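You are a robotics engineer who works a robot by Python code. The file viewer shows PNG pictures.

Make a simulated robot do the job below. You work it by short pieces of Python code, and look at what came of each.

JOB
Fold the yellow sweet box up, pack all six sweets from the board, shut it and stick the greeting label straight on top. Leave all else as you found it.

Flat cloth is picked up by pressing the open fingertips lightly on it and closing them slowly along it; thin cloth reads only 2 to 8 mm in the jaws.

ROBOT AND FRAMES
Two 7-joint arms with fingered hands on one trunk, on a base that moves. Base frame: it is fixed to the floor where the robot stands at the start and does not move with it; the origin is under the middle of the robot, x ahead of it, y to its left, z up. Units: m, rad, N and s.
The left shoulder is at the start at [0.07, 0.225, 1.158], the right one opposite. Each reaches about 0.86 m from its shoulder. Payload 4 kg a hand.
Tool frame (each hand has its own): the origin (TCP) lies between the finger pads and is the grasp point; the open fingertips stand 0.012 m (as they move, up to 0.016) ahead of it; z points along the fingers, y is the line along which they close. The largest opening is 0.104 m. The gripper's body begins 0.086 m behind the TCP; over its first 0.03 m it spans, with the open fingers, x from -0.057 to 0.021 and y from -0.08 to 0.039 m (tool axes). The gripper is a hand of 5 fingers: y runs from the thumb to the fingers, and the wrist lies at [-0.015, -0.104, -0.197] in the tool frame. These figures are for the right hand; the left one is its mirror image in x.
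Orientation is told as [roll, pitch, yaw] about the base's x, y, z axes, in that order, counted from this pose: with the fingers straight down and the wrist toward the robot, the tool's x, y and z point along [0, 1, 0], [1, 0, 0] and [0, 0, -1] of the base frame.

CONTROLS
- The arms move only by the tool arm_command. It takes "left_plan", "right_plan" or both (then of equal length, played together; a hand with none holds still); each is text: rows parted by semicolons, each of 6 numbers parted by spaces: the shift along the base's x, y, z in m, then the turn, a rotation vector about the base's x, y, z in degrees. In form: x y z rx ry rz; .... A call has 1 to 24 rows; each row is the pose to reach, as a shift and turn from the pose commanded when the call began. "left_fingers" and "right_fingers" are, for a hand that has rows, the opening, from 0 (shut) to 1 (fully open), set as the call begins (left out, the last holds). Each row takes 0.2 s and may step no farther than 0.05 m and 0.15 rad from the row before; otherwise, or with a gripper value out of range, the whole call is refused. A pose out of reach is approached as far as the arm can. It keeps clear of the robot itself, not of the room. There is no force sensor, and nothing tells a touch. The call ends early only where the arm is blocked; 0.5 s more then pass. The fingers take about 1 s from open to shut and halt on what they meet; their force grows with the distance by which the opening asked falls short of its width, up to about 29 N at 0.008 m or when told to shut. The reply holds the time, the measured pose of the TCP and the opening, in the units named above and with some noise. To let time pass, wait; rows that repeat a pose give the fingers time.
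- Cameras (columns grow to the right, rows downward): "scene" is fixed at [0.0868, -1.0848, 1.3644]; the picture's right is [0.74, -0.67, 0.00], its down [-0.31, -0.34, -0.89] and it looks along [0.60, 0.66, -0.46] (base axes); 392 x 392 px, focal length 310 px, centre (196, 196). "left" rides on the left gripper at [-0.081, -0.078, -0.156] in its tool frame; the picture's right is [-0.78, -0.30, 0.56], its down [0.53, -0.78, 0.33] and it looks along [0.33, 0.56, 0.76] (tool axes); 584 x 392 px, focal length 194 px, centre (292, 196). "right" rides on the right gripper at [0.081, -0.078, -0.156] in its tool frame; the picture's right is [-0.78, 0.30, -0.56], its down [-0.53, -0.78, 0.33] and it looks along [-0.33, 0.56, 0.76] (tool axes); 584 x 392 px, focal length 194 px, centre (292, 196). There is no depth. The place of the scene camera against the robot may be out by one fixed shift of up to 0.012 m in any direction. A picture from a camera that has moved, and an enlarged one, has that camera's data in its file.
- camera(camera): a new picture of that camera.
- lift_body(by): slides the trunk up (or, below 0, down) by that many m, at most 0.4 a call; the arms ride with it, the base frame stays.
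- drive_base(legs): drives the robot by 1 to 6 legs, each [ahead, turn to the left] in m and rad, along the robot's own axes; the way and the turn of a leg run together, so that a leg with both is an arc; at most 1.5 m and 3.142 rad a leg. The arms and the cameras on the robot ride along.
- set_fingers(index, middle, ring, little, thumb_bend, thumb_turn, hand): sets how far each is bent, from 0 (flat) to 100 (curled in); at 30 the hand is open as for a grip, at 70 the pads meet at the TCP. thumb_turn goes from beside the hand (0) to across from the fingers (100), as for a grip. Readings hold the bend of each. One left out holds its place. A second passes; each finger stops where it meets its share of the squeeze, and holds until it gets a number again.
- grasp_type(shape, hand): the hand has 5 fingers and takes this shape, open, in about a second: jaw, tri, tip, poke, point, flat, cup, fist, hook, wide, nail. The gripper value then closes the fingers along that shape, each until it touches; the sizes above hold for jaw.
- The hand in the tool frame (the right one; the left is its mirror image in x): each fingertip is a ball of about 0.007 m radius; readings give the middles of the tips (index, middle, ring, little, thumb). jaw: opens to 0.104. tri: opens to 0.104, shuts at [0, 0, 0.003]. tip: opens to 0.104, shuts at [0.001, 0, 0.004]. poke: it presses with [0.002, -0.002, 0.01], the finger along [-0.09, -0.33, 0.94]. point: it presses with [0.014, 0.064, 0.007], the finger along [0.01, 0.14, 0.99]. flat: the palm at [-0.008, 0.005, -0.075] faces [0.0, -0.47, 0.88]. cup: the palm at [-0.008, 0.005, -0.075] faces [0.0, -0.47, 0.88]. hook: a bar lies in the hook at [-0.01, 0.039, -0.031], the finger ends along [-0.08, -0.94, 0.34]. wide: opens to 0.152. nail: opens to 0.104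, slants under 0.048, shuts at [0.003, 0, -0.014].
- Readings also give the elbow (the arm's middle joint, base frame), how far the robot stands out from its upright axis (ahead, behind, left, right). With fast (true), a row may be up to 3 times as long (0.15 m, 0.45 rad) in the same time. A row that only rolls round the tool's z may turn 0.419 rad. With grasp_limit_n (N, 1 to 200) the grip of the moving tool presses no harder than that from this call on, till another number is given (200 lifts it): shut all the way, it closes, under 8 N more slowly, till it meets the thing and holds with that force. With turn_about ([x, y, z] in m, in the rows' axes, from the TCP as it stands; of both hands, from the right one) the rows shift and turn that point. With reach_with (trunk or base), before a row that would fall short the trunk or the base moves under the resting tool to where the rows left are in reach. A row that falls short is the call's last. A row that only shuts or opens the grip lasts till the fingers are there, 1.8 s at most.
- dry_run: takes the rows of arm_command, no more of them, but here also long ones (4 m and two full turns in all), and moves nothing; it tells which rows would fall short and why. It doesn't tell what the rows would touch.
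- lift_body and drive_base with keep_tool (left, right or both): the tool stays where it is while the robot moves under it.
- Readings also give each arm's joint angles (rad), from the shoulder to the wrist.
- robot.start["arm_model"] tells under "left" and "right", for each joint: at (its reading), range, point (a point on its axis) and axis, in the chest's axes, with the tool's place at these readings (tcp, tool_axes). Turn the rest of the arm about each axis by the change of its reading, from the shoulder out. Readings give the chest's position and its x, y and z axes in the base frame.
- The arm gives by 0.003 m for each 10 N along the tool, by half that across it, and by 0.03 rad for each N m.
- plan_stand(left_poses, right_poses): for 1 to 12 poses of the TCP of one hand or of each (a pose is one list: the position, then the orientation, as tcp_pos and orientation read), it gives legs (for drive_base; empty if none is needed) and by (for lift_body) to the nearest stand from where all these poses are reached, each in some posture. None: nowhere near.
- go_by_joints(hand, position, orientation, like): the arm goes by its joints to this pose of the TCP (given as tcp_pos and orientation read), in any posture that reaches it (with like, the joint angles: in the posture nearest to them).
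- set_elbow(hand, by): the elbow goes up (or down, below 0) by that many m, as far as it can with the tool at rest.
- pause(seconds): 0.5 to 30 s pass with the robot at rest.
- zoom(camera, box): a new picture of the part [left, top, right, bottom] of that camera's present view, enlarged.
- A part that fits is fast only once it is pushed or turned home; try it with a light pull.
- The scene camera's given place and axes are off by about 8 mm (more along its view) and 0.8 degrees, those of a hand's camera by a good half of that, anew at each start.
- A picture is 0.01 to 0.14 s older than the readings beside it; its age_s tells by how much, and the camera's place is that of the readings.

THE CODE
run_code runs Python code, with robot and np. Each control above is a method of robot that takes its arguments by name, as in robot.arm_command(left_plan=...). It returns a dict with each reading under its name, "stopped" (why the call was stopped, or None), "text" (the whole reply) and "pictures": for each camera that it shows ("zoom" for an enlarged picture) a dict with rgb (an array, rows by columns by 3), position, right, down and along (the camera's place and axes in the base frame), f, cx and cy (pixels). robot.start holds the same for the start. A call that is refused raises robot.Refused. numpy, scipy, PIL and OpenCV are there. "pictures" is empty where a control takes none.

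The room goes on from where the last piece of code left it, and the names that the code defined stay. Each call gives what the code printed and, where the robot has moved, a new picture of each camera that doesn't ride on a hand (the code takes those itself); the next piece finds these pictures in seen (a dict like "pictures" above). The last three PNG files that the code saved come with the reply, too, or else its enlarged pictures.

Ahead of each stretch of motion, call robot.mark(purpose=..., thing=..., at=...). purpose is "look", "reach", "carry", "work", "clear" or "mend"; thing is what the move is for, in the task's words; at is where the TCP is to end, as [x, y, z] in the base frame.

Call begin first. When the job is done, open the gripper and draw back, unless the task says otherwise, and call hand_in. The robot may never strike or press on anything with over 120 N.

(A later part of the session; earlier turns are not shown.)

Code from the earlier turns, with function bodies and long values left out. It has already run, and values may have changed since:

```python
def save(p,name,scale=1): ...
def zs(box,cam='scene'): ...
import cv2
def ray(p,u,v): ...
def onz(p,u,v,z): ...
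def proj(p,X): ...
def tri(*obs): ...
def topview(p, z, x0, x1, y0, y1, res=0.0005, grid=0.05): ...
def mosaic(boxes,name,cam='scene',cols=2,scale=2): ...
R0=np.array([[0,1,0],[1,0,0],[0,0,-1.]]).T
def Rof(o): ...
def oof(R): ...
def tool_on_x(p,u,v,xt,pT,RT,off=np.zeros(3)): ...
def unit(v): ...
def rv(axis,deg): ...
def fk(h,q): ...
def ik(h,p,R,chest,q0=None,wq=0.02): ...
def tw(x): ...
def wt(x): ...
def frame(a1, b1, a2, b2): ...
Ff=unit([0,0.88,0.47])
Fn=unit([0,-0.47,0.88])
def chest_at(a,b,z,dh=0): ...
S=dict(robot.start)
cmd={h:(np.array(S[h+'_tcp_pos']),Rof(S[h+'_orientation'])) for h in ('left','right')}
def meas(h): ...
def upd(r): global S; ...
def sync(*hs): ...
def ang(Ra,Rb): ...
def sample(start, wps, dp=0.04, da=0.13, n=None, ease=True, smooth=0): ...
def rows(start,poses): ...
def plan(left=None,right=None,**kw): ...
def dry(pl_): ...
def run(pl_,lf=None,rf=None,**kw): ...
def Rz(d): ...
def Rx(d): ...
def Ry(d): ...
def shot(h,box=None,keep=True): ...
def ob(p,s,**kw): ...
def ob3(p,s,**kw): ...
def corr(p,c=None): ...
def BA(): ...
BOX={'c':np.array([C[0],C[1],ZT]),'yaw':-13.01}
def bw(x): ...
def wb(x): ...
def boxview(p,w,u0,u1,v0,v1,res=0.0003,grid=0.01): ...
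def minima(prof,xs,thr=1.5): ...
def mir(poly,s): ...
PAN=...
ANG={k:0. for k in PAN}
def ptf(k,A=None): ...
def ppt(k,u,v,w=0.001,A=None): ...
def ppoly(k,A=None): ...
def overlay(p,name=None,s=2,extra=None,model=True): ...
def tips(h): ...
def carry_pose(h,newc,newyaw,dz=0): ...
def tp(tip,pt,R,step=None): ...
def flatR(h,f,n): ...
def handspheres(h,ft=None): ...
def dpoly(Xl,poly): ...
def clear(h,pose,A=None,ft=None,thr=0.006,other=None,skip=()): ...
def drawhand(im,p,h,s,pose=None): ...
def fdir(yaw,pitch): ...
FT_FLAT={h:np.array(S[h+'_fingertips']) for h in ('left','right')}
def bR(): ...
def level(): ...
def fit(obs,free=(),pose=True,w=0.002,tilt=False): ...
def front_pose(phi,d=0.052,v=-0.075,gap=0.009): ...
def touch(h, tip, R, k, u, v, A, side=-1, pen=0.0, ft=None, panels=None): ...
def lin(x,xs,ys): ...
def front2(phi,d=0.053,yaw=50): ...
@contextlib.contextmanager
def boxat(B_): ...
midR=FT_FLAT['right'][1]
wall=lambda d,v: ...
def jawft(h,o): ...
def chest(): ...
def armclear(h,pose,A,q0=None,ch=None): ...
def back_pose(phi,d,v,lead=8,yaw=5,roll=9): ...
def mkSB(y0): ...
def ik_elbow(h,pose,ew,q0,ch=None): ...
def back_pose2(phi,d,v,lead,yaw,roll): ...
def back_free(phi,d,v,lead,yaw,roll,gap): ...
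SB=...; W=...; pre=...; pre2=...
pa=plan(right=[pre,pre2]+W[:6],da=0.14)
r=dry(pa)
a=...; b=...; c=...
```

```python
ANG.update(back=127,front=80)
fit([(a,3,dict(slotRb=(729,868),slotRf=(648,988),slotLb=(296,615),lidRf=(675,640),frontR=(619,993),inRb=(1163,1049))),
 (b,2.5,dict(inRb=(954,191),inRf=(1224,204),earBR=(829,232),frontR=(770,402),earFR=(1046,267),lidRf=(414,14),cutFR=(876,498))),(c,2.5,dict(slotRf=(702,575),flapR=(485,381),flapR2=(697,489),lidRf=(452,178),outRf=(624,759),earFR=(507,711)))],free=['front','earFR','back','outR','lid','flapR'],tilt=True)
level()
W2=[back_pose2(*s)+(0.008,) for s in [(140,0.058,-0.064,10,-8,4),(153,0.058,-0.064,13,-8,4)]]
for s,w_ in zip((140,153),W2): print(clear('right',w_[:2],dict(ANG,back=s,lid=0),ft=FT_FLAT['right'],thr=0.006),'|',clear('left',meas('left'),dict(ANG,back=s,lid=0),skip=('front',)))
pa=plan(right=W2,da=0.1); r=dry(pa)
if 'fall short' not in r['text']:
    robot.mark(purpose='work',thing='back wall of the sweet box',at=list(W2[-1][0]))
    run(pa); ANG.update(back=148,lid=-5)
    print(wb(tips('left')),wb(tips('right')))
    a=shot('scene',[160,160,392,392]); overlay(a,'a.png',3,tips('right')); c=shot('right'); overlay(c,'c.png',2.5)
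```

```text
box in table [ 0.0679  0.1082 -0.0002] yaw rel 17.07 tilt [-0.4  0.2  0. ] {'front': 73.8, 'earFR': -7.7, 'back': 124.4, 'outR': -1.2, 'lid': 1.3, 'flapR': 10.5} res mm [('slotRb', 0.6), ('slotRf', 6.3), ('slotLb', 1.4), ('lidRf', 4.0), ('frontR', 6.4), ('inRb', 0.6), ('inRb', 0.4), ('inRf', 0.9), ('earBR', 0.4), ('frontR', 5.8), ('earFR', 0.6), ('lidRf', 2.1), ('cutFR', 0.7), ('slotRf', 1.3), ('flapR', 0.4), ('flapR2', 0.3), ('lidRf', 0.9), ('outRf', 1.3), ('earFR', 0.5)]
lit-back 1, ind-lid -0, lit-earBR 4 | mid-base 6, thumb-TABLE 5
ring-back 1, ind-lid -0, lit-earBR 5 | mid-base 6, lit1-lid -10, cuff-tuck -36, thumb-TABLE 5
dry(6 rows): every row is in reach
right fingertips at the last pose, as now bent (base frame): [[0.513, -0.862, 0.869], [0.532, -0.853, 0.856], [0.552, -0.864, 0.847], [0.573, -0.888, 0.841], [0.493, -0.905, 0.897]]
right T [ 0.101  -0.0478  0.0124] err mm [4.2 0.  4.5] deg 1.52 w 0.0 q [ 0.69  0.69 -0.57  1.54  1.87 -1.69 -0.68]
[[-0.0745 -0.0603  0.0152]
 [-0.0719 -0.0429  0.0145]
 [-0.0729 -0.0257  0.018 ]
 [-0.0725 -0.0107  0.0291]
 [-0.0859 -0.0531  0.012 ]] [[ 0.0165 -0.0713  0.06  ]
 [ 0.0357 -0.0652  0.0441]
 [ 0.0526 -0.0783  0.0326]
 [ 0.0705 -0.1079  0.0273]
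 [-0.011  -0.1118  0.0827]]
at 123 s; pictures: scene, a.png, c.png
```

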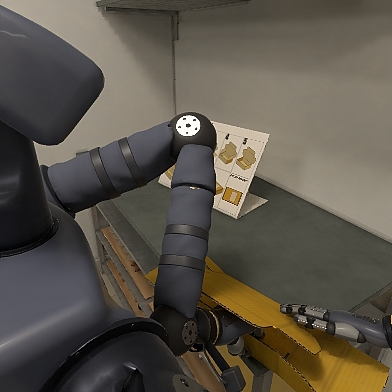

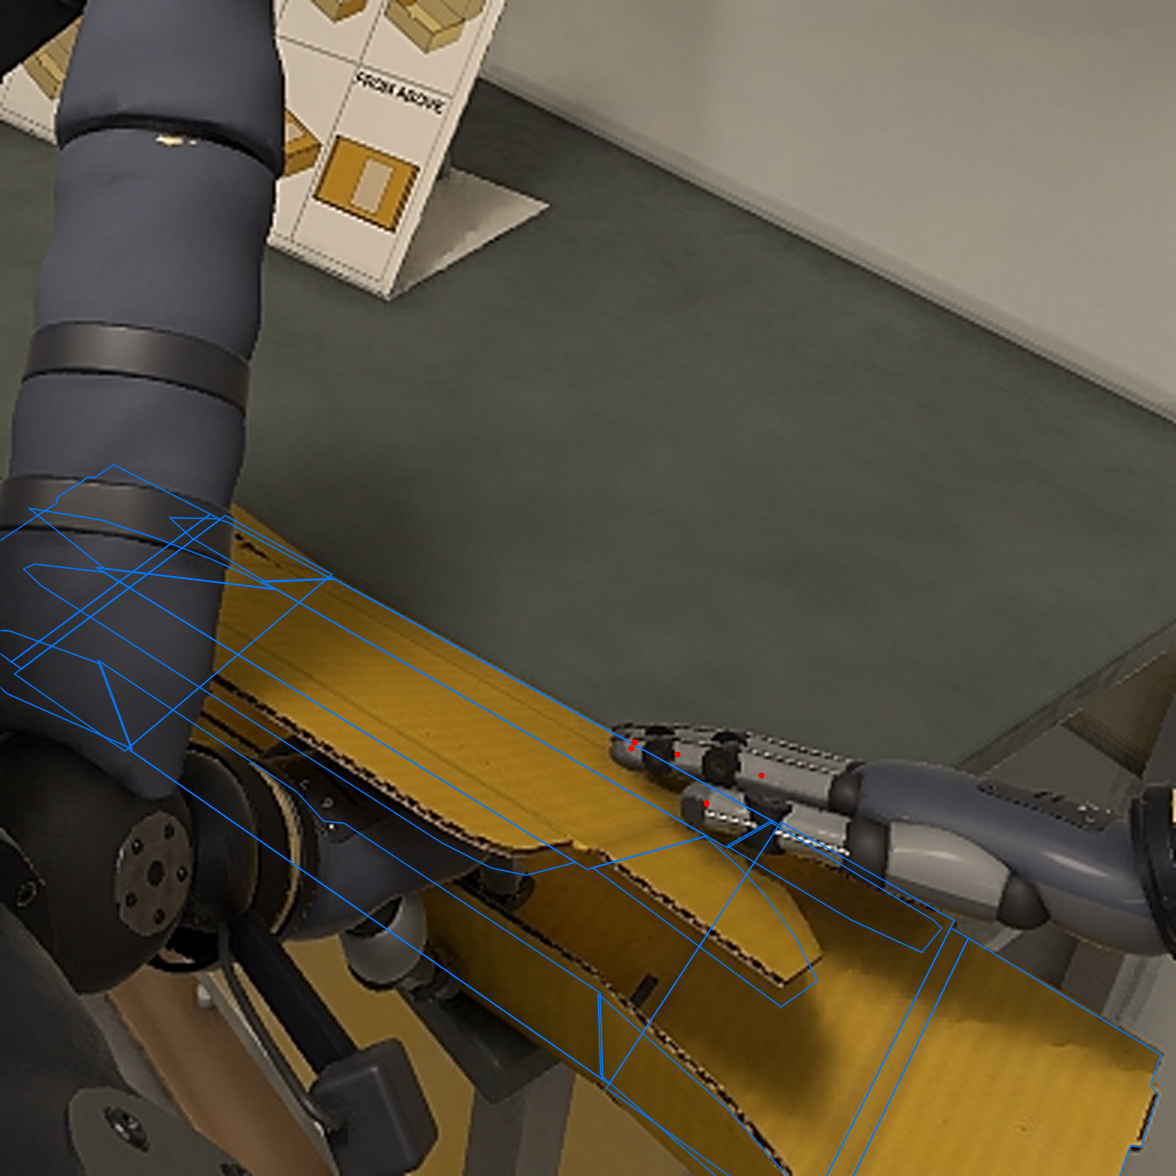

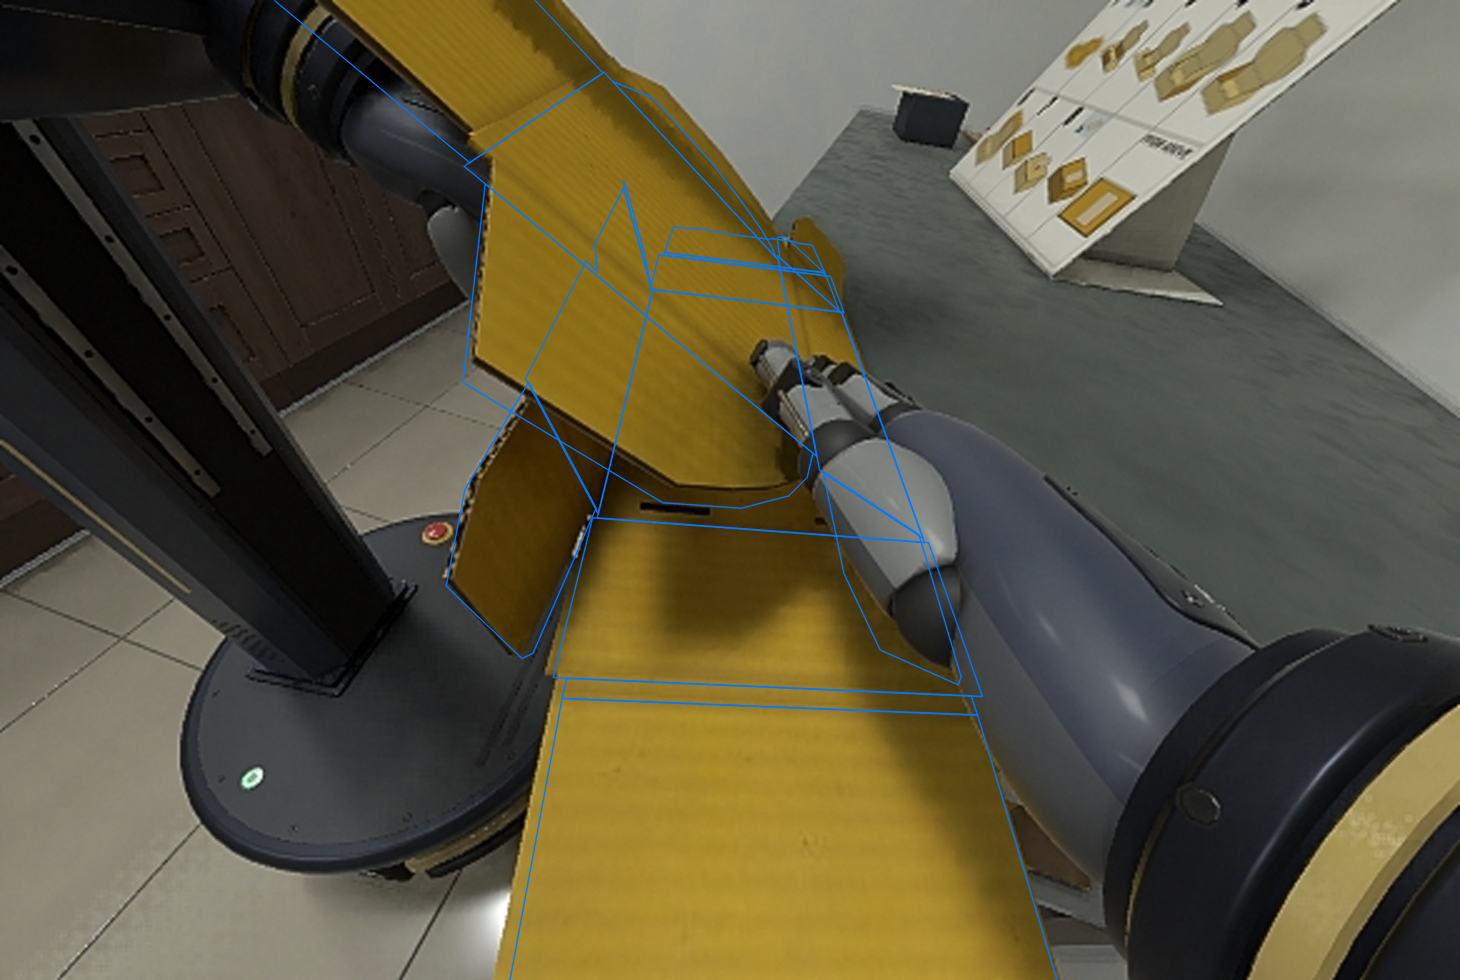

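```python
SB=[(135,0.058,-0.066,9,-8,4),(115,0.06,-0.07,5,-10,3),(95,0.064,-0.08,-1,-8,3),(80,0.07,-0.10,-7,0,2)]
W=[back_pose2(*s)+(0.014,) for s in SB]
w5=back_free(70,0.075,-0.145,-14,5,2,0.016)
Rex=bR()@frame(Ff,fdir(66,-20),Fn,[-0.8,0,-0.5]); out=tp(midR,bw([0.115,-0.205,0.075]),Rex)
pa=plan(right=W+[w5,out],da=0.14); r=dry(pa)
print([clear('right',x,dict(ANG,back=78,lid=0),ft=FT_FLAT['right'],thr=0.002) for x in pa['right'][-7:]])
if 'fall short' not in r['text']:
    robot.mark(purpose='clear',thing='back wall of the sweet box',at=list(out[0]))
    run(pa); ANG.update(back=78,lid=0)
    a=shot('scene',[160,160,392,392]); overlay(a,'a.png',3); c=shot('right'); overlay(c,'c.png',2.5)
```

```text
dry(20 rows): every row is in reach
right fingertips at the last pose, as now bent (base frame): [[0.62, -0.983, 0.914], [0.634, -0.982, 0.894], [0.644, -1.0, 0.88], [0.648, -1.033, 0.873], [0.594, -1.011, 0.951]]
['', '', '', '', '', '', '']
right T [ 0.168  -0.1357  0.0701] err mm [ 0.5  0.8 -2. ] deg 0.25 w 0.0 q [ 0.88  0.87 -0.65  1.27  2.04 -1.68 -0.33]
at 127 s; pictures: scene, a.png, c.png
```

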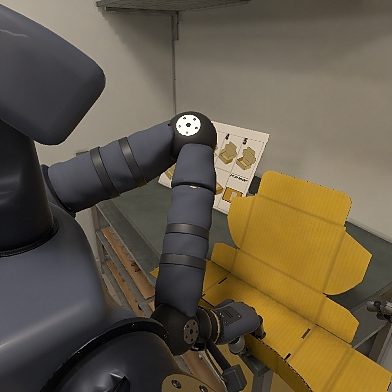

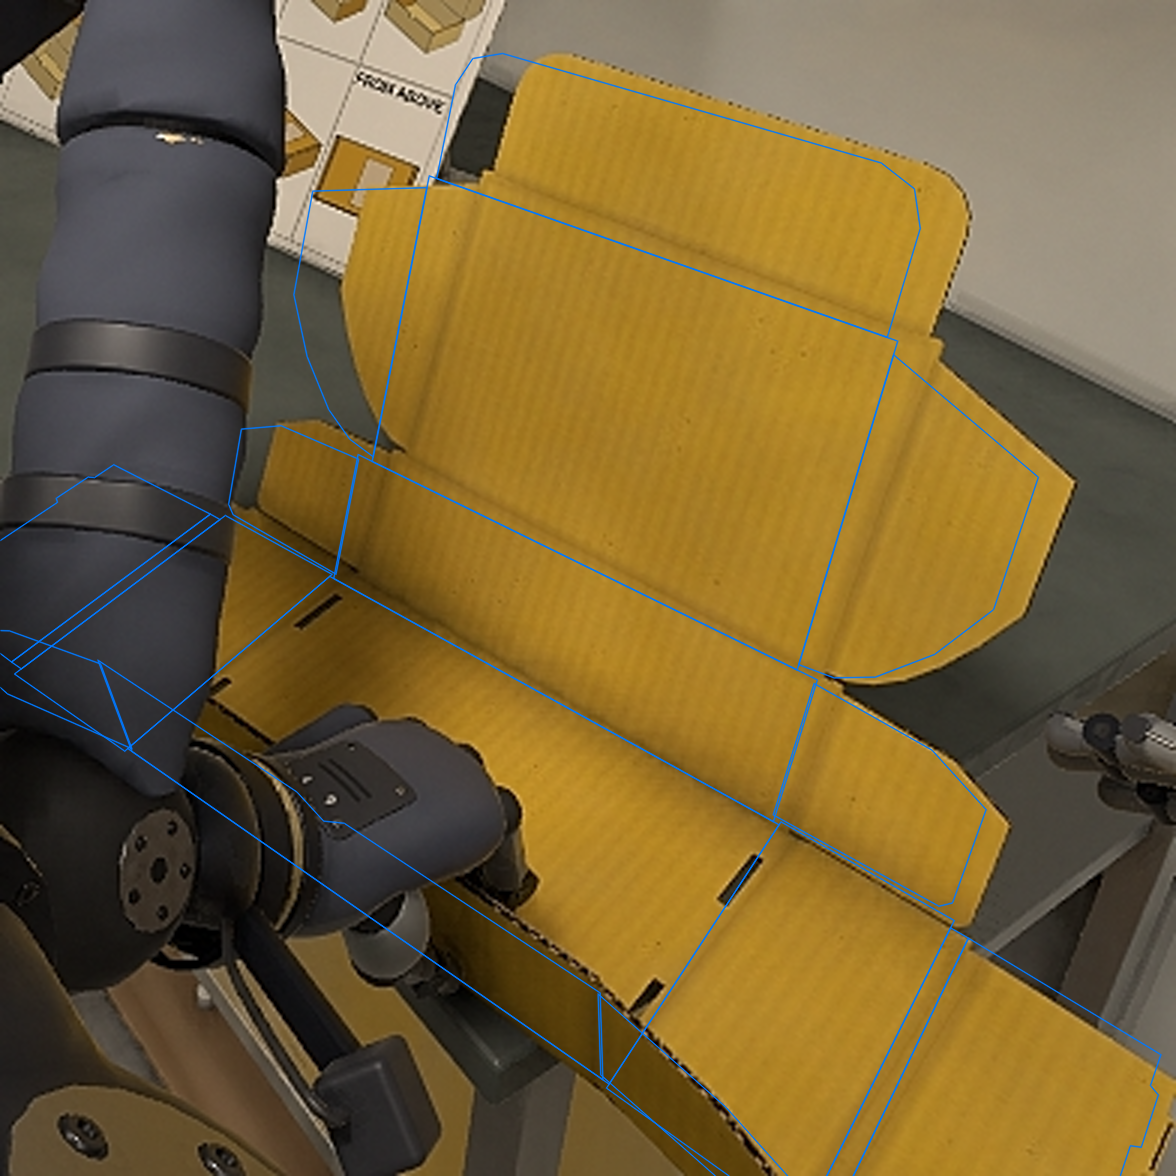

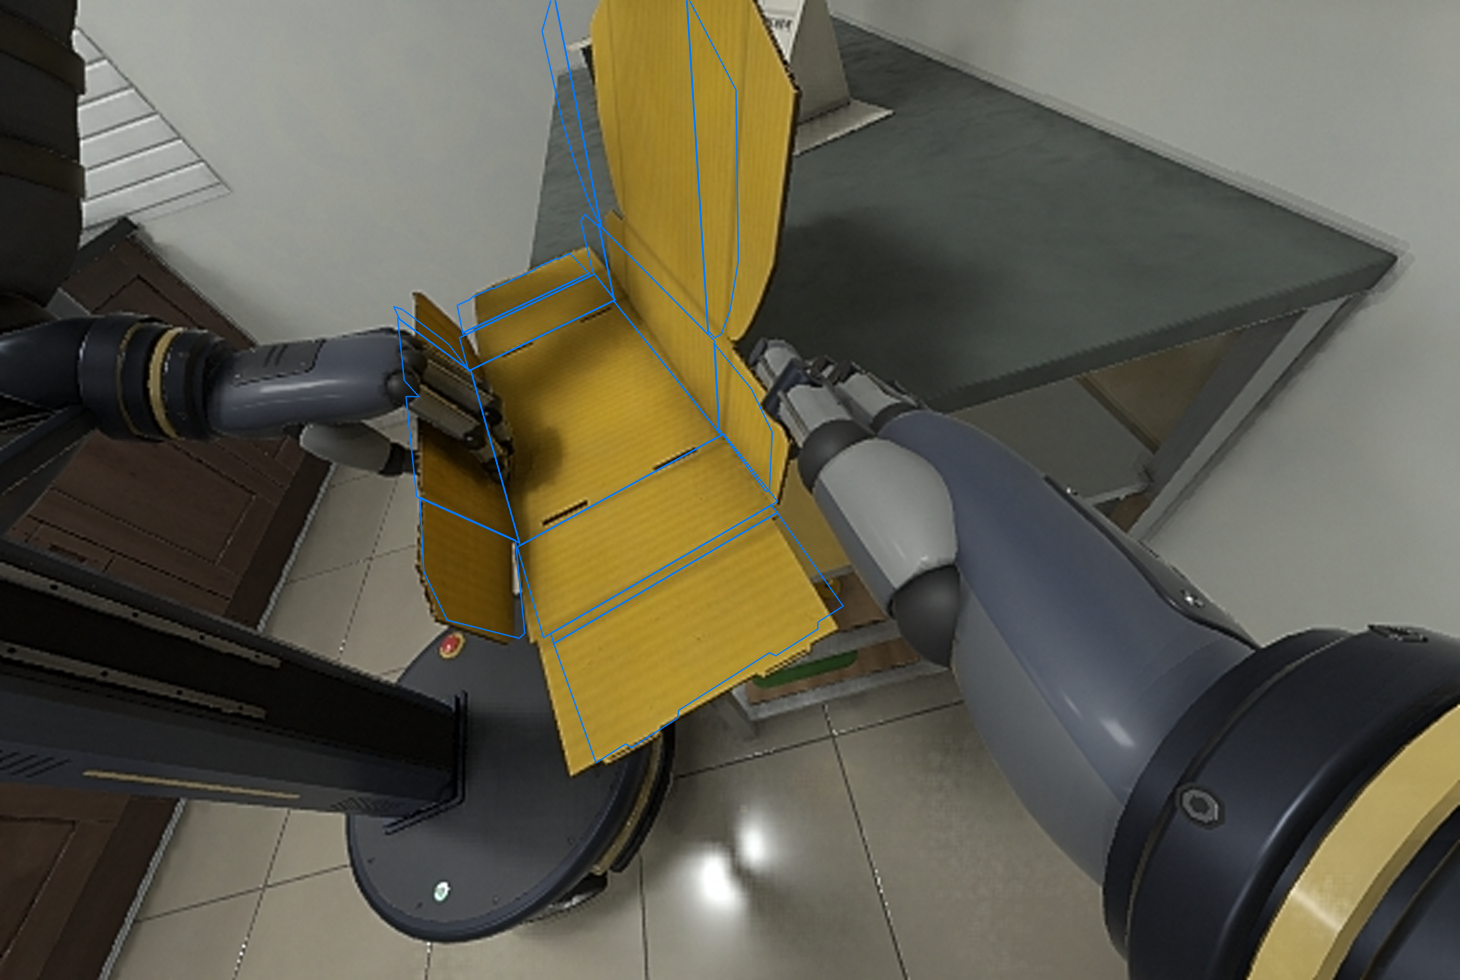

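```python
ANG['back']=66
fit([(a,3,dict(slotRb=(740,881),slotLb=(319,612),flapR=(1076,483),flapR2=(1026,617),flapL=(365,191),lidRf=(941,342),lidLf=(484,173),cutLidR=(827,677),cutLidL=(403,452),earBR=(1010,826),earBL=(279,424))),
 (c,2.5,dict(inRb=(837,626),inRf=(571,775),slotRf=(565,513),slotRb=(675,459),frontR=(417,500),earFR=(440,620),flapR=(797,90),outRf=(530,641),inLf=(476,298),earFL=(415,293)))],free=['front','earFR','back','outR','lid','flapR','flapL','earBR','earBL'],tilt=True)
import time
z0=shot('scene',[290,170,360,240]); time.sleep(2); z1_=shot('scene',[290,170,360,240])
d=cv2.phaseCorrelate(np.asarray(z0['rgb'])[...,0].astype(np.float32),np.asarray(z1_['rgb'])[...,0].astype(np.float32)); print(d)
```

```text
box in table [ 0.0735  0.1054 -0.0006] yaw rel 13.94 tilt [-0.1  0.5  0. ] {'front': 74.1, 'earFR': -6.7, 'back': 72.6, 'outR': 0.2, 'lid': 0.2, 'flapR': 8.2, 'flapL': 2.4, 'earBR': 0.5, 'earBL': -1.1} res mm [('slotRb', 1.1), ('slotLb', 0.8), ('flapR', 1.2), ('flapR2', 0.9), ('flapL', 1.8), ('lidRf', 0.7), ('lidLf', 0.4), ('cutLidR', 0.7), ('cutLidL', 1.3), ('earBR', 0.6), ('earBL', 0.3), ('inRb', 0.9), ('inRf', 1.2), ('slotRf', 0.5), ('slotRb', 1.0), ('frontR', 3.6), ('earFR', 0.4), ('flapR', 2.2), ('outRf', 0.6), ('inLf', 4.2), ('earFL', 7.8)]
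((-0.002550789258691566, -0.0051093816216791765), 0.9760273361206054)
at 127 s; pictures: 211_zoom.png, 212_zoom.png
```

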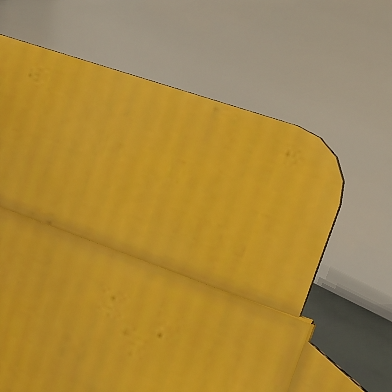

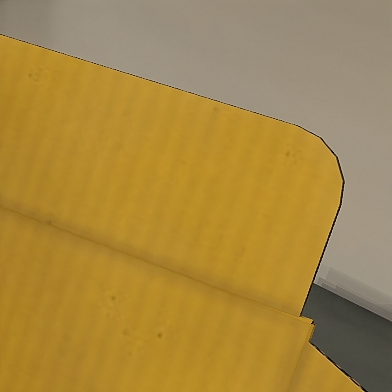

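```python
level(); ANG.update(front=80,lid=0,outR=0)
RHo=bR()@Rz(-90)@R0; pHo=bw([-0.004,0.035,0.0065])
pc=cmd['left']; sync('left'); pc=cmd['left']
up=(pc[0]+bR()@[-0.012,0,0.075],Rz(-4)@pc[1],0.025)
mid_=(bw([-0.04,0.0,0.115]),bR()@Rz(-45)@Ry(-6)@R0)
plA=plan(left=[(pc[0]+[0,0,0.002],pc[1],0.002),up])
print([clear('left',x,ft=jawft('left',0.45),thr=0.002) for x in plA['left']])
robot.mark(purpose='reach',thing='yellow sweet box',at=list(pHo))
plB_w=[mid_,(pHo+[0,0,0.06],RHo),(pHo+[0,0,0.014],RHo,0.025),(pHo,RHo,0.006)]
r=dry(plan(left=[up]+plB_w))
if 'fall short' not in r['text']:
    run(plA,lf=0.45,grasp_limit_n=200)
    plB=plan(left=plB_w,da=0.14); print([clear('left',x,ft=jawft('left',1),thr=0.004) for x in plB['left']])
    run(plB,lf=1.0)
    upd(robot.grasp_type(shape='point',hand='right')); print(S['right_fingertips'],S['right_bend']); print(wb(tips('left')),wt(S['left_elbow']))
    a=shot('scene',[160,160,392,392]); overlay(a,'a.png',3); c=shot('right'); overlay(c,'c.png',2.5); b=shot('left'); overlay(b,'b.png',2.5,tips('right'))
```

```text
['', '', '', '', '']
dry(20 rows): every row is in reach
left fingertips at the last pose, as now bent (base frame): [[0.488, -0.771, 0.824], [0.505, -0.768, 0.824], [0.521, -0.766, 0.828], [0.537, -0.765, 0.84], [0.493, -0.758, 0.825]]
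left T [-0.0061  0.0299  0.0922] err mm [-0.  -0.2  0.8] deg 0.53 w 0.0455 q [ 1.89 -0.14 -1.8   2.3   0.96 -1.83  2.36]
['', '', '', '', '', '', '', '', '', '', '', '', '', 'mid-base 2', 'mid-base -4, mid-TABLE -2', 'mid-base -6, mid-TABLE -4']
left T [0.0611 0.1384 0.0127] err mm [-0.1 -0.   6.2] deg 1.31 w 0.0955 q [ 1.74  0.63 -2.02  2.02  1.66 -0.54 -0.18]
[[0.0135, 0.0658, -0.0009], [-0.01, -0.0086, -0.0532], [-0.0248, -0.0104, -0.0562], [-0.0382, -0.0111, -0.0595], [0.0189, 0.0341, -0.0277]] [27.0, 97.0, 96.0, 95.0, 99.0, 58.0]
[[-0.0099 -0.0218  0.0113]
 [ 0.0067 -0.0244  0.0101]
 [ 0.0223 -0.0244  0.0149]
 [ 0.0382 -0.0215  0.034 ]
 [-0.0046  0.0947  0.0091]] [-0.0707  0.5106  0.3199]
at 134 s; pictures: scene, a.png, c.png, b.png
```

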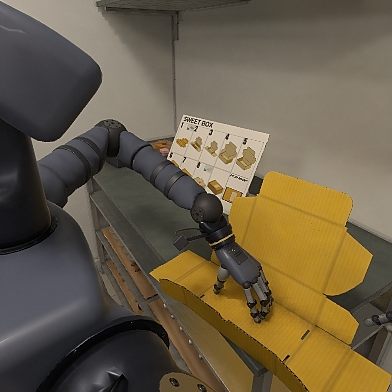

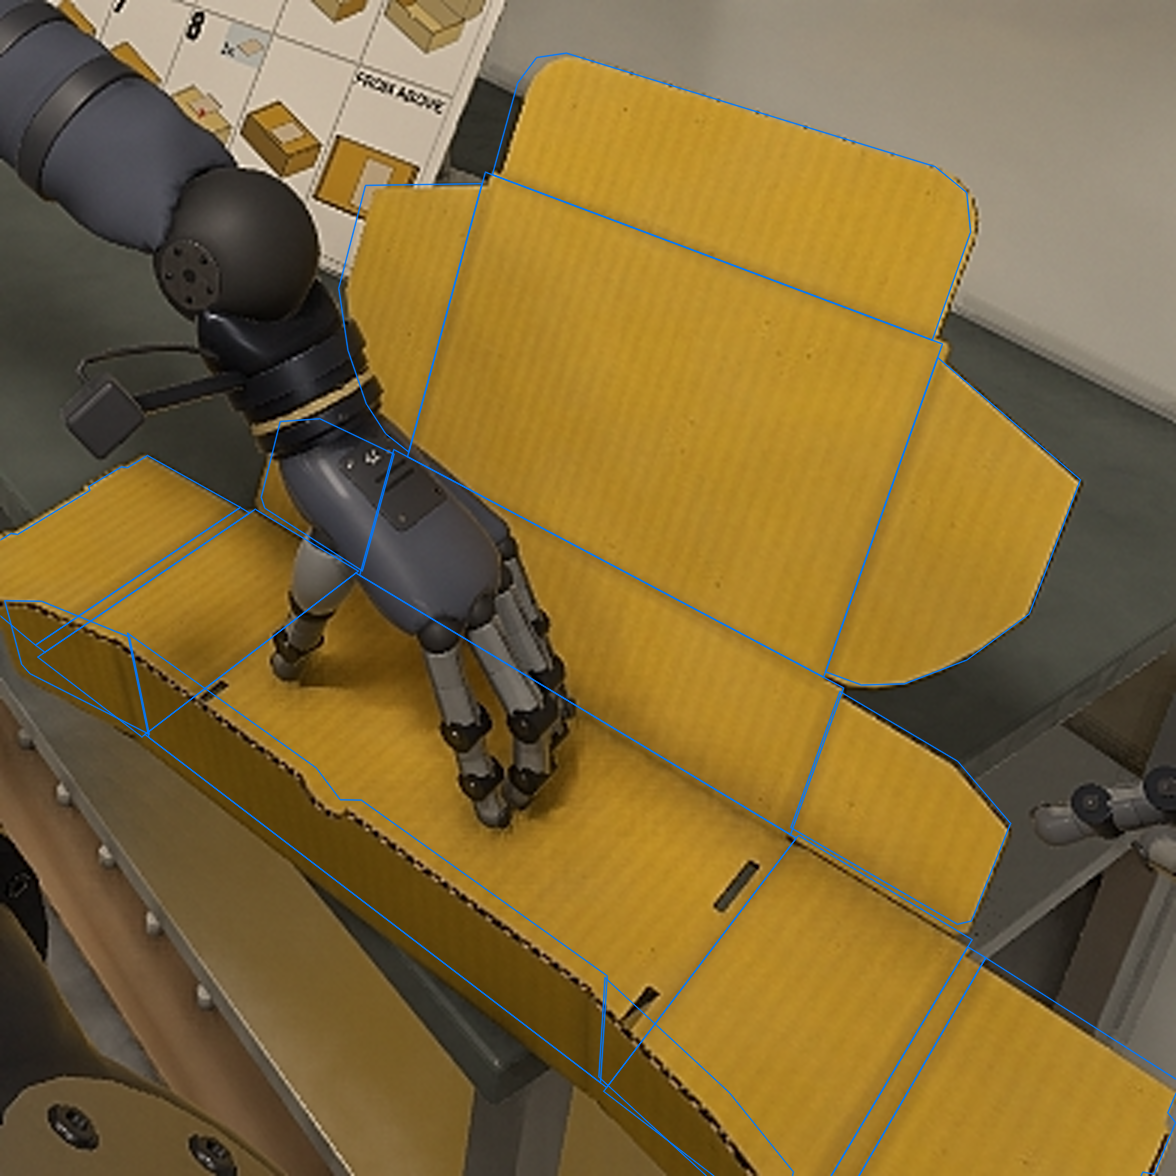

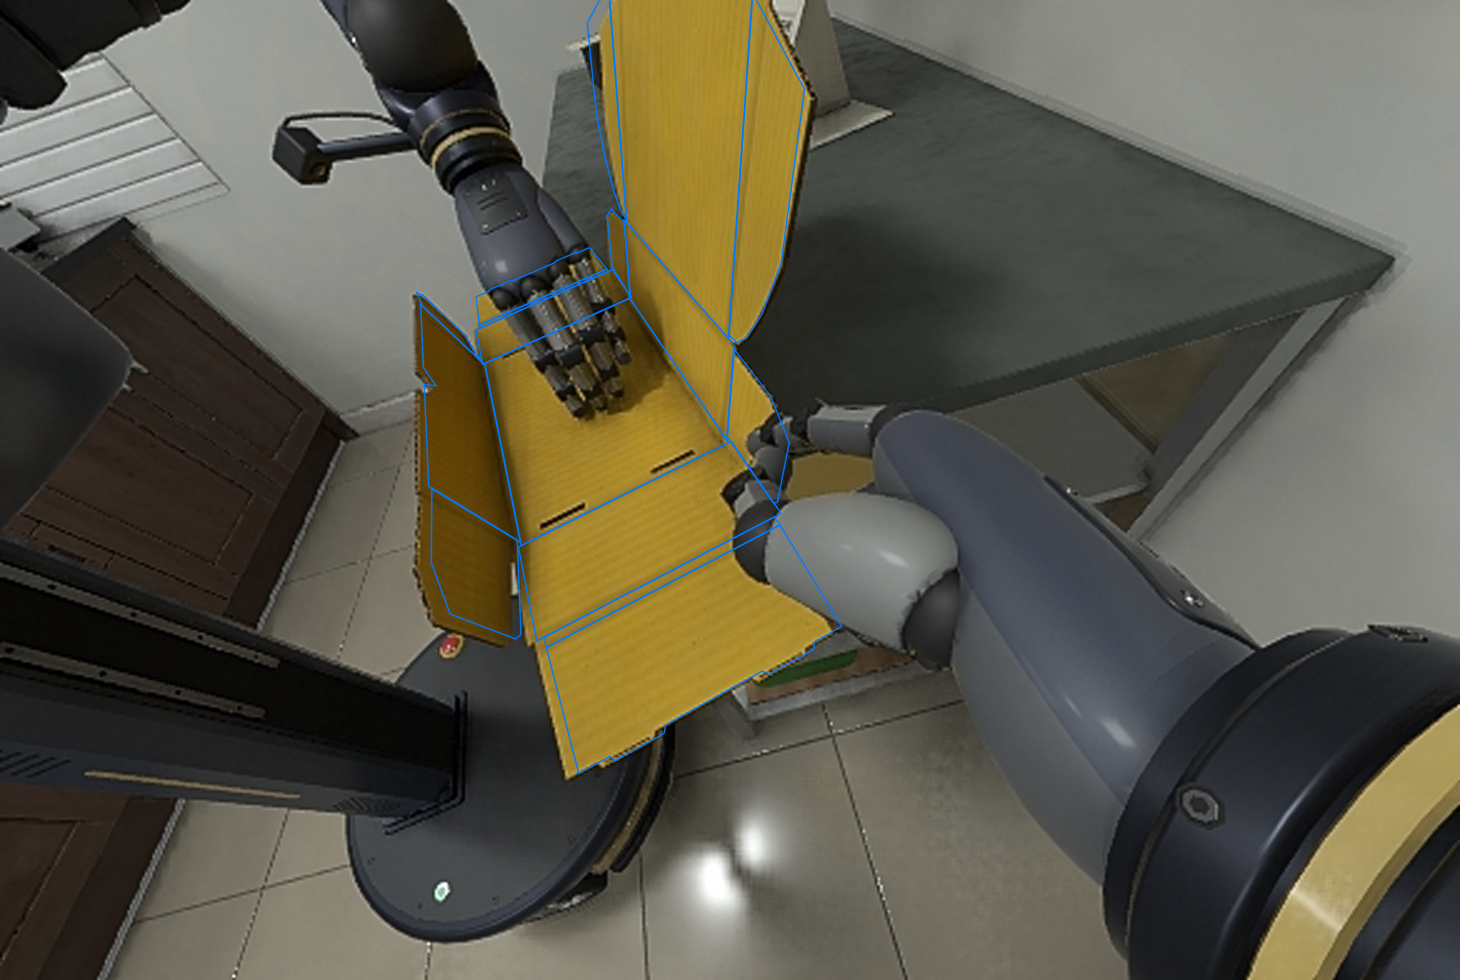

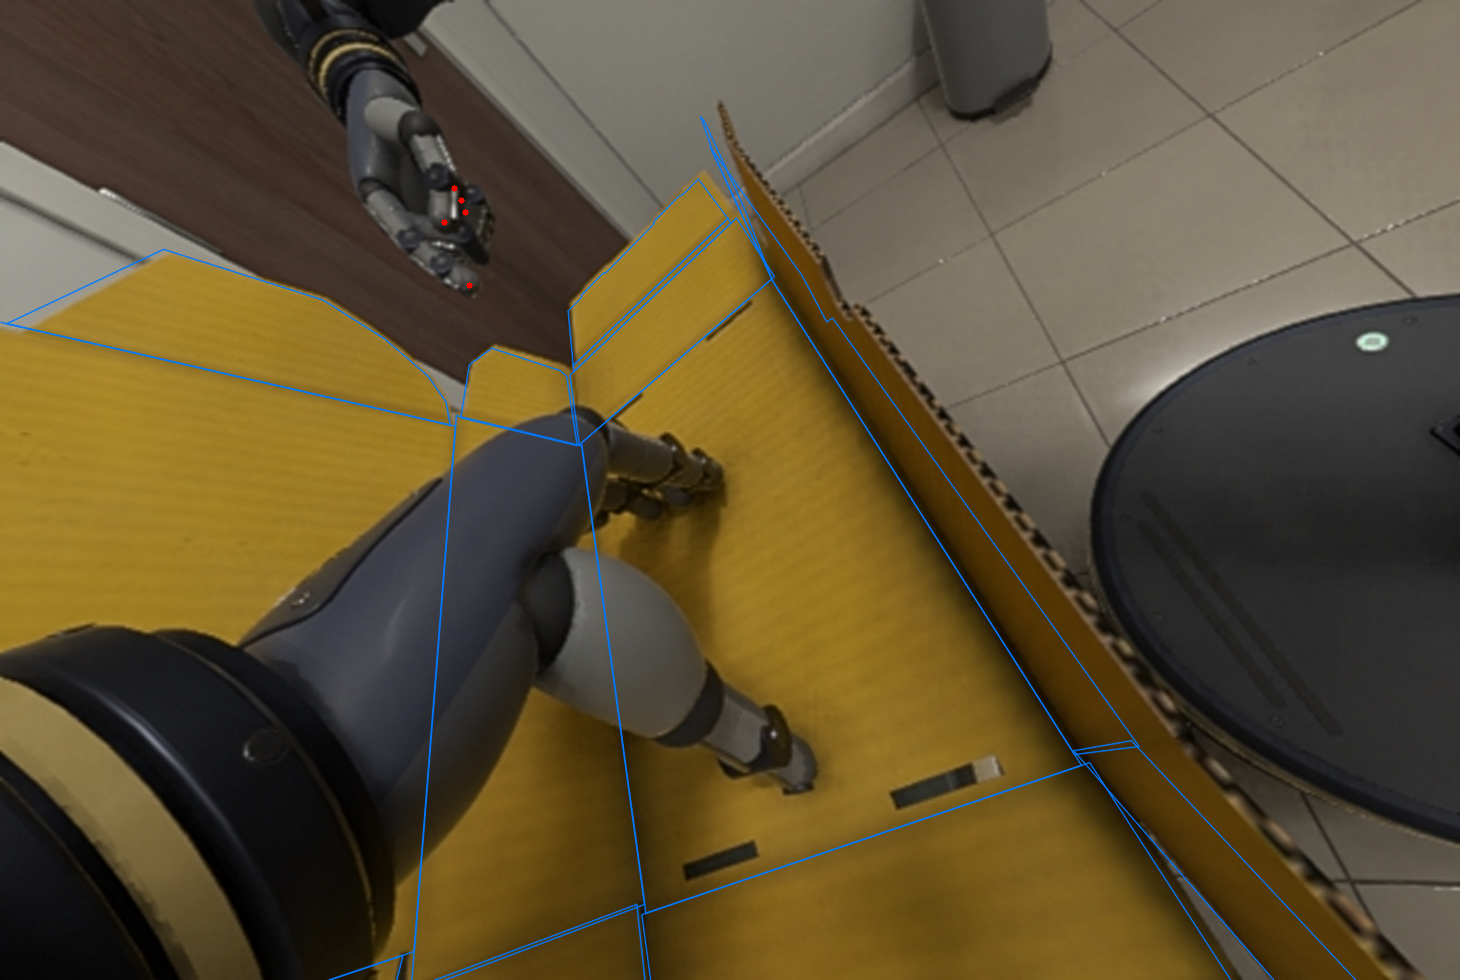

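```python
print(ANG); print(BOX); print(PAN)
print({k:v for k,v in S.items() if k not in('text','pictures')})
ps=shot('scene'); pr=shot('right'); pl_=shot('left')
overlay(ps,'a.png',3); overlay(pr,'b.png',2); overlay(pl_,'c.png',2)
```

```text
{'base': 0.0, 'front': 80, 'back': np.float64(72.57949641783688), 'lid': 0, 'tuck': 0, 'earFL': np.float64(-10.656627314910146), 'earBL': np.float64(-1.1379296040384663), 'outL': 0.0, 'topL': 0.0, 'inL': 0.0, 'flapL': np.float64(2.4360279478173985), 'earFR': np.float64(-6.663779829538744), 'earBR': np.float64(0.5358588338472315), 'outR': 0, 'topR': 0.0, 'inR': 0, 'flapR': np.float64(8.208376141684058)}
{'c': array([ 0.5008, -0.7973,  0.8203]), 'yaw': np.float64(3.993321825458625), 'tilt': array([0., 0., 0.])}
{'base': (None, None, None, [(-0.076, -0.118), (0.076, -0.118), (0.076, 0.118), (-0.076, 0.118)]), 'front': ('base', (-0.076, 0), (0, 1, 0), [(-0.076, -0.1155), (-0.147, -0.1155), (-0.147, -0.011), (-0.137, 0), (-0.147, 0.011), (-0.147, 0.1155), (-0.076, 0.1155)]), 'back': ('base', (0.076, 0), (0, -1, 0), [(0.076, -0.1155), (0.1472, -0.1155), (0.1472, 0.1155), (0.076, 0.1155)]), 'lid': ('back', (0.1472, 0), (0, -1, 0), [(0.1472, -0.107), (0.2968, -0.107), (0.2968, 0.107), (0.1472, 0.107)]), 'tuck': ('lid', (0.2968, 0), (0, -1, 0), [(0.2968, -0.103), (0.342, -0.103), (0.356, -0.097), (0.362, -0.083), (0.362, 0.083), (0.356, 0.097), (0.342, 0.103), (0.2968, 0.103)]), 'earFL': ('front', (0, 0.1147), (1, 0, 0), [(-0.079, 0.1147), (-0.0805, 0.183), (-0.085, 0.187), (-0.1293, 0.187), (-0.1418, 0.163), (-0.145, 0.1147)]), 'earBL': ('back', (0, 0.1147), (1, 0, 0), [(0.079, 0.1147), (0.0805, 0.183), (0.085, 0.187), (0.13, 0.187), (0.1425, 0.163), (0.145, 0.1147)]), 'outL': ('base', (0, 0.118), (1, 0, 0), [(-0.078, 0.118), (-0.078, 0.1892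), (0.078, 0.1892), (0.078, 0.118)]), 'topL': ('outL', (0, 0.1892), (1, 0, 0), [(-0.0735, 0.1892), (-0.0735, 0.196), (0.0735, 0.196), (0.0735, 0.1892)]), 'inL': ('topL', (0, 0.196), (1, 0, 0), [(-0.0735, 0.196), (-0.0707, 0.265), (-0.055, 0.265), (-0.053, 0.268), (-0.028, 0.268), (-0.026, 0.265), (0.026, 0.265), (0.028, 0.268), (0.053, 0.268), (0.055, 0.265), (0.0707, 0.265), (0.0735, 0.196)]), 'flapL': ('lid', (0, 0.107), (1, 0, 0), [(0.1498, 0.107), (0.153, 0.122), (0.163, 0.137), (0.185, 0.155), (0.2136, 0.1693), (0.2693, 0.169), (0.291, 0.107)]), 'earFR': ('front', (0, -0.1147), (-1, 0, 0), [(-0.079, -0.1147), (-0.0805, -0.183), (-0.085, -0.187), (-0.1293, -0.187), (-0.1418, -0.163), (-0.145, -0.1147)]), 'earBR': ('back', (0, -0.1147), (-1, 0, 0), [(0.079, -0.1147), (0.0805, -0.183), (0.085, -0.187), (0.13, -0.187), (0.1425, -0.163), (0.145, -0.1147)]), 'outR': ('base', (0, -0.118), (-1, 0, 0), [(-0.078, -0.118), (-0.078, -0.1892), (0.078, -0.1892), (0.078, -0.118)]), 'topR': ('outR', (0, -0.1892), (-1, 0, 0), [(-0.0735, -0.1892), (-0.0735, -0.196), (0.0735, -0.196), (0.0735, -0.1892)]), 'inR': ('topR', (0, -0.196), (-1, 0, 0), [(-0.0735, -0.196), (-0.0707, -0.265), (-0.055, -0.265), (-0.053, -0.268), (-0.028, -0.268), (-0.026, -0.265), (0.026, -0.265), (0.028, -0.268), (0.053, -0.268), (0.055, -0.265), (0.0707, -0.265), (0.0735, -0.196)]), 'flapR': ('lid', (0, -0.107), (-1, 0, 0), [(0.1498, -0.107), (0.153, -0.122), (0.163, -0.137), (0.185, -0.155), (0.2136, -0.1693), (0.2693, -0.169), (0.291, -0.107)])}
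{'stopped': None, 'clock': 133.6, 'left_tcp_pos': [0.4938, -0.7629, 0.8333], 'left_orientation': [0.013, -0.026, -1.497], 'left_gripper_width': 0.1028, 'left_shape': 'jaw', 'left_bend': [31.0, 30.0, 30.0, 30.0, 30.0, 97.0], 'left_fingertips': [[-0.0055, 0.0566, 0.0031], [0.011, 0.0592, 0.0046], [0.0267, 0.0594, 0.0], [0.0428, 0.0571, -0.019], [0.0002, -0.0599, 0.0023]], 'left_joint angles': [1.74, 0.634, -2.018, 2.019, 1.653, -0.534, -0.176], 'left_elbow': [0.4288, -0.3734, 1.1402], 'right_tcp_pos': [0.5515, -1.0523, 0.8922], 'right_orientation': [0.831, 0.028, 0.902], 'right_gripper_width': 0.0, 'right_shape': 'point', 'right_bend': [27.0, 97.0, 96.0, 95.0, 99.0, 58.0], 'right_fingertips': [[0.0135, 0.0658, -0.0009], [-0.01, -0.0086, -0.0532], [-0.0248, -0.0104, -0.0562], [-0.0382, -0.0111, -0.0595], [0.0189, 0.0341, -0.0277]], 'right_joint angles': [0.873, 0.873, -0.646, 1.267, 2.042, -1.677, -0.335], 'right_elbow': [0.3068, -1.2413, 0.9714], 'trunk travel left (down, up)': [-0.594, 0.346], 'robot x, y, heading': [0.0709, -0.7657, -0.034], 'stands out': [0.604, 0.27, 0.48, 0.546], 'chest position': [0.0705, -0.7656, 1.1009], 'chest axes': [[0.9994, -0.0356, 0.0012], [0.0356, 0.9994, -0.0004], [-0.0011, 0.0004, 1.0]], 'arm_model': {'left': {'at': [0.98175, 1.26152, -0.41103, 1.80153, 1.27357, -1.58074, 0.34313], 'range': [[-1.15192, 2.96706], [-0.40143, 2.56563], [-2.56563, 2.56563], [0.03491, 2.51327], [-2.86234, 2.86234], [-2.00713, 2.00713], [-3.00197, 3.00197]], 'point': [[0.0699, 0.155, 0.0001], [0.0699, 0.225, 0.0001], [0.0949, 0.3193, -0.0167], [0.1699, 0.5369, -0.0447], [0.2526, 0.5215, 0.0115], [0.4099, 0.4507, 0.1327], [0.443, 0.4507, 0.0888]], 'axis': [[0.0, -1.0, 0.0], [0.5555, 0.0, 0.8315], [-0.2531, -0.9526, 0.1691], [0.5041, -0.279, -0.8173], [-0.746, 0.3363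, -0.5748], [-0.2685, -0.9418, -0.2024], [-0.6019, 0.0, 0.7985]], 'slides': [False, False, False, False, False, False, False], 'tcp': [0.5144, 0.4357, -0.0645], 'tool_axes': [[-0.0001, 1.0, 0.0], [1.0, 0.0001, 0.0001], [0.0001, 0.0, -1.0]]}, 'right': {'at': [-0.73827, 0.79395, 1.42244, 2.08305, 1.44985, -1.62211, -0.25813], 'range': [[-1.15192, 2.96706], [-0.40143, 2.56563], [-2.56563, 2.56563], [0.03491, 2.51327], [-2.86234, 2.86234], [-2.00713, 2.00713], [-3.00197, 3.00197]], 'point': [[0.0699, -0.155, 0.0001], [0.0699, -0.225, 0.0001], [0.0232, -0.2956, -0.0513], [-0.0741, -0.4742, -0.1626], [-0.0032, -0.5187, -0.1058], [0.1529, -0.5724, 0.0254], [0.186, -0.5724, -0.0186]], 'axis': [[0.0, -1.0, 0.0], [-0.7397, 0.0, 0.673], [-0.4718, -0.7131, -0.5186], [-0.6606, -0.1037, 0.7436], [0.7403, -0.2548, 0.6221], [-0.2037, -0.9669, -0.1536], [0.6019, 0.0, -0.7986]], 'slides': [False, False, False, False, False, False, False], 'tcp': [0.2573, -0.5574, -0.1719], 'tool_axes': [[-0.0001, 1.0, 0.0], [1.0, 0.0001, 0.0001], [0.0001, 0.0, -1.0]]}}, "left joints allow a turn about the tool's z of": [2.967, 0.0], "right joints allow a turn about the tool's z of": [2.967, -0.698], 'left hand out of reach, approached as far as the arm can': 'row 1'}
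at 134 s; pictures: a.png, b.png, c.png
```

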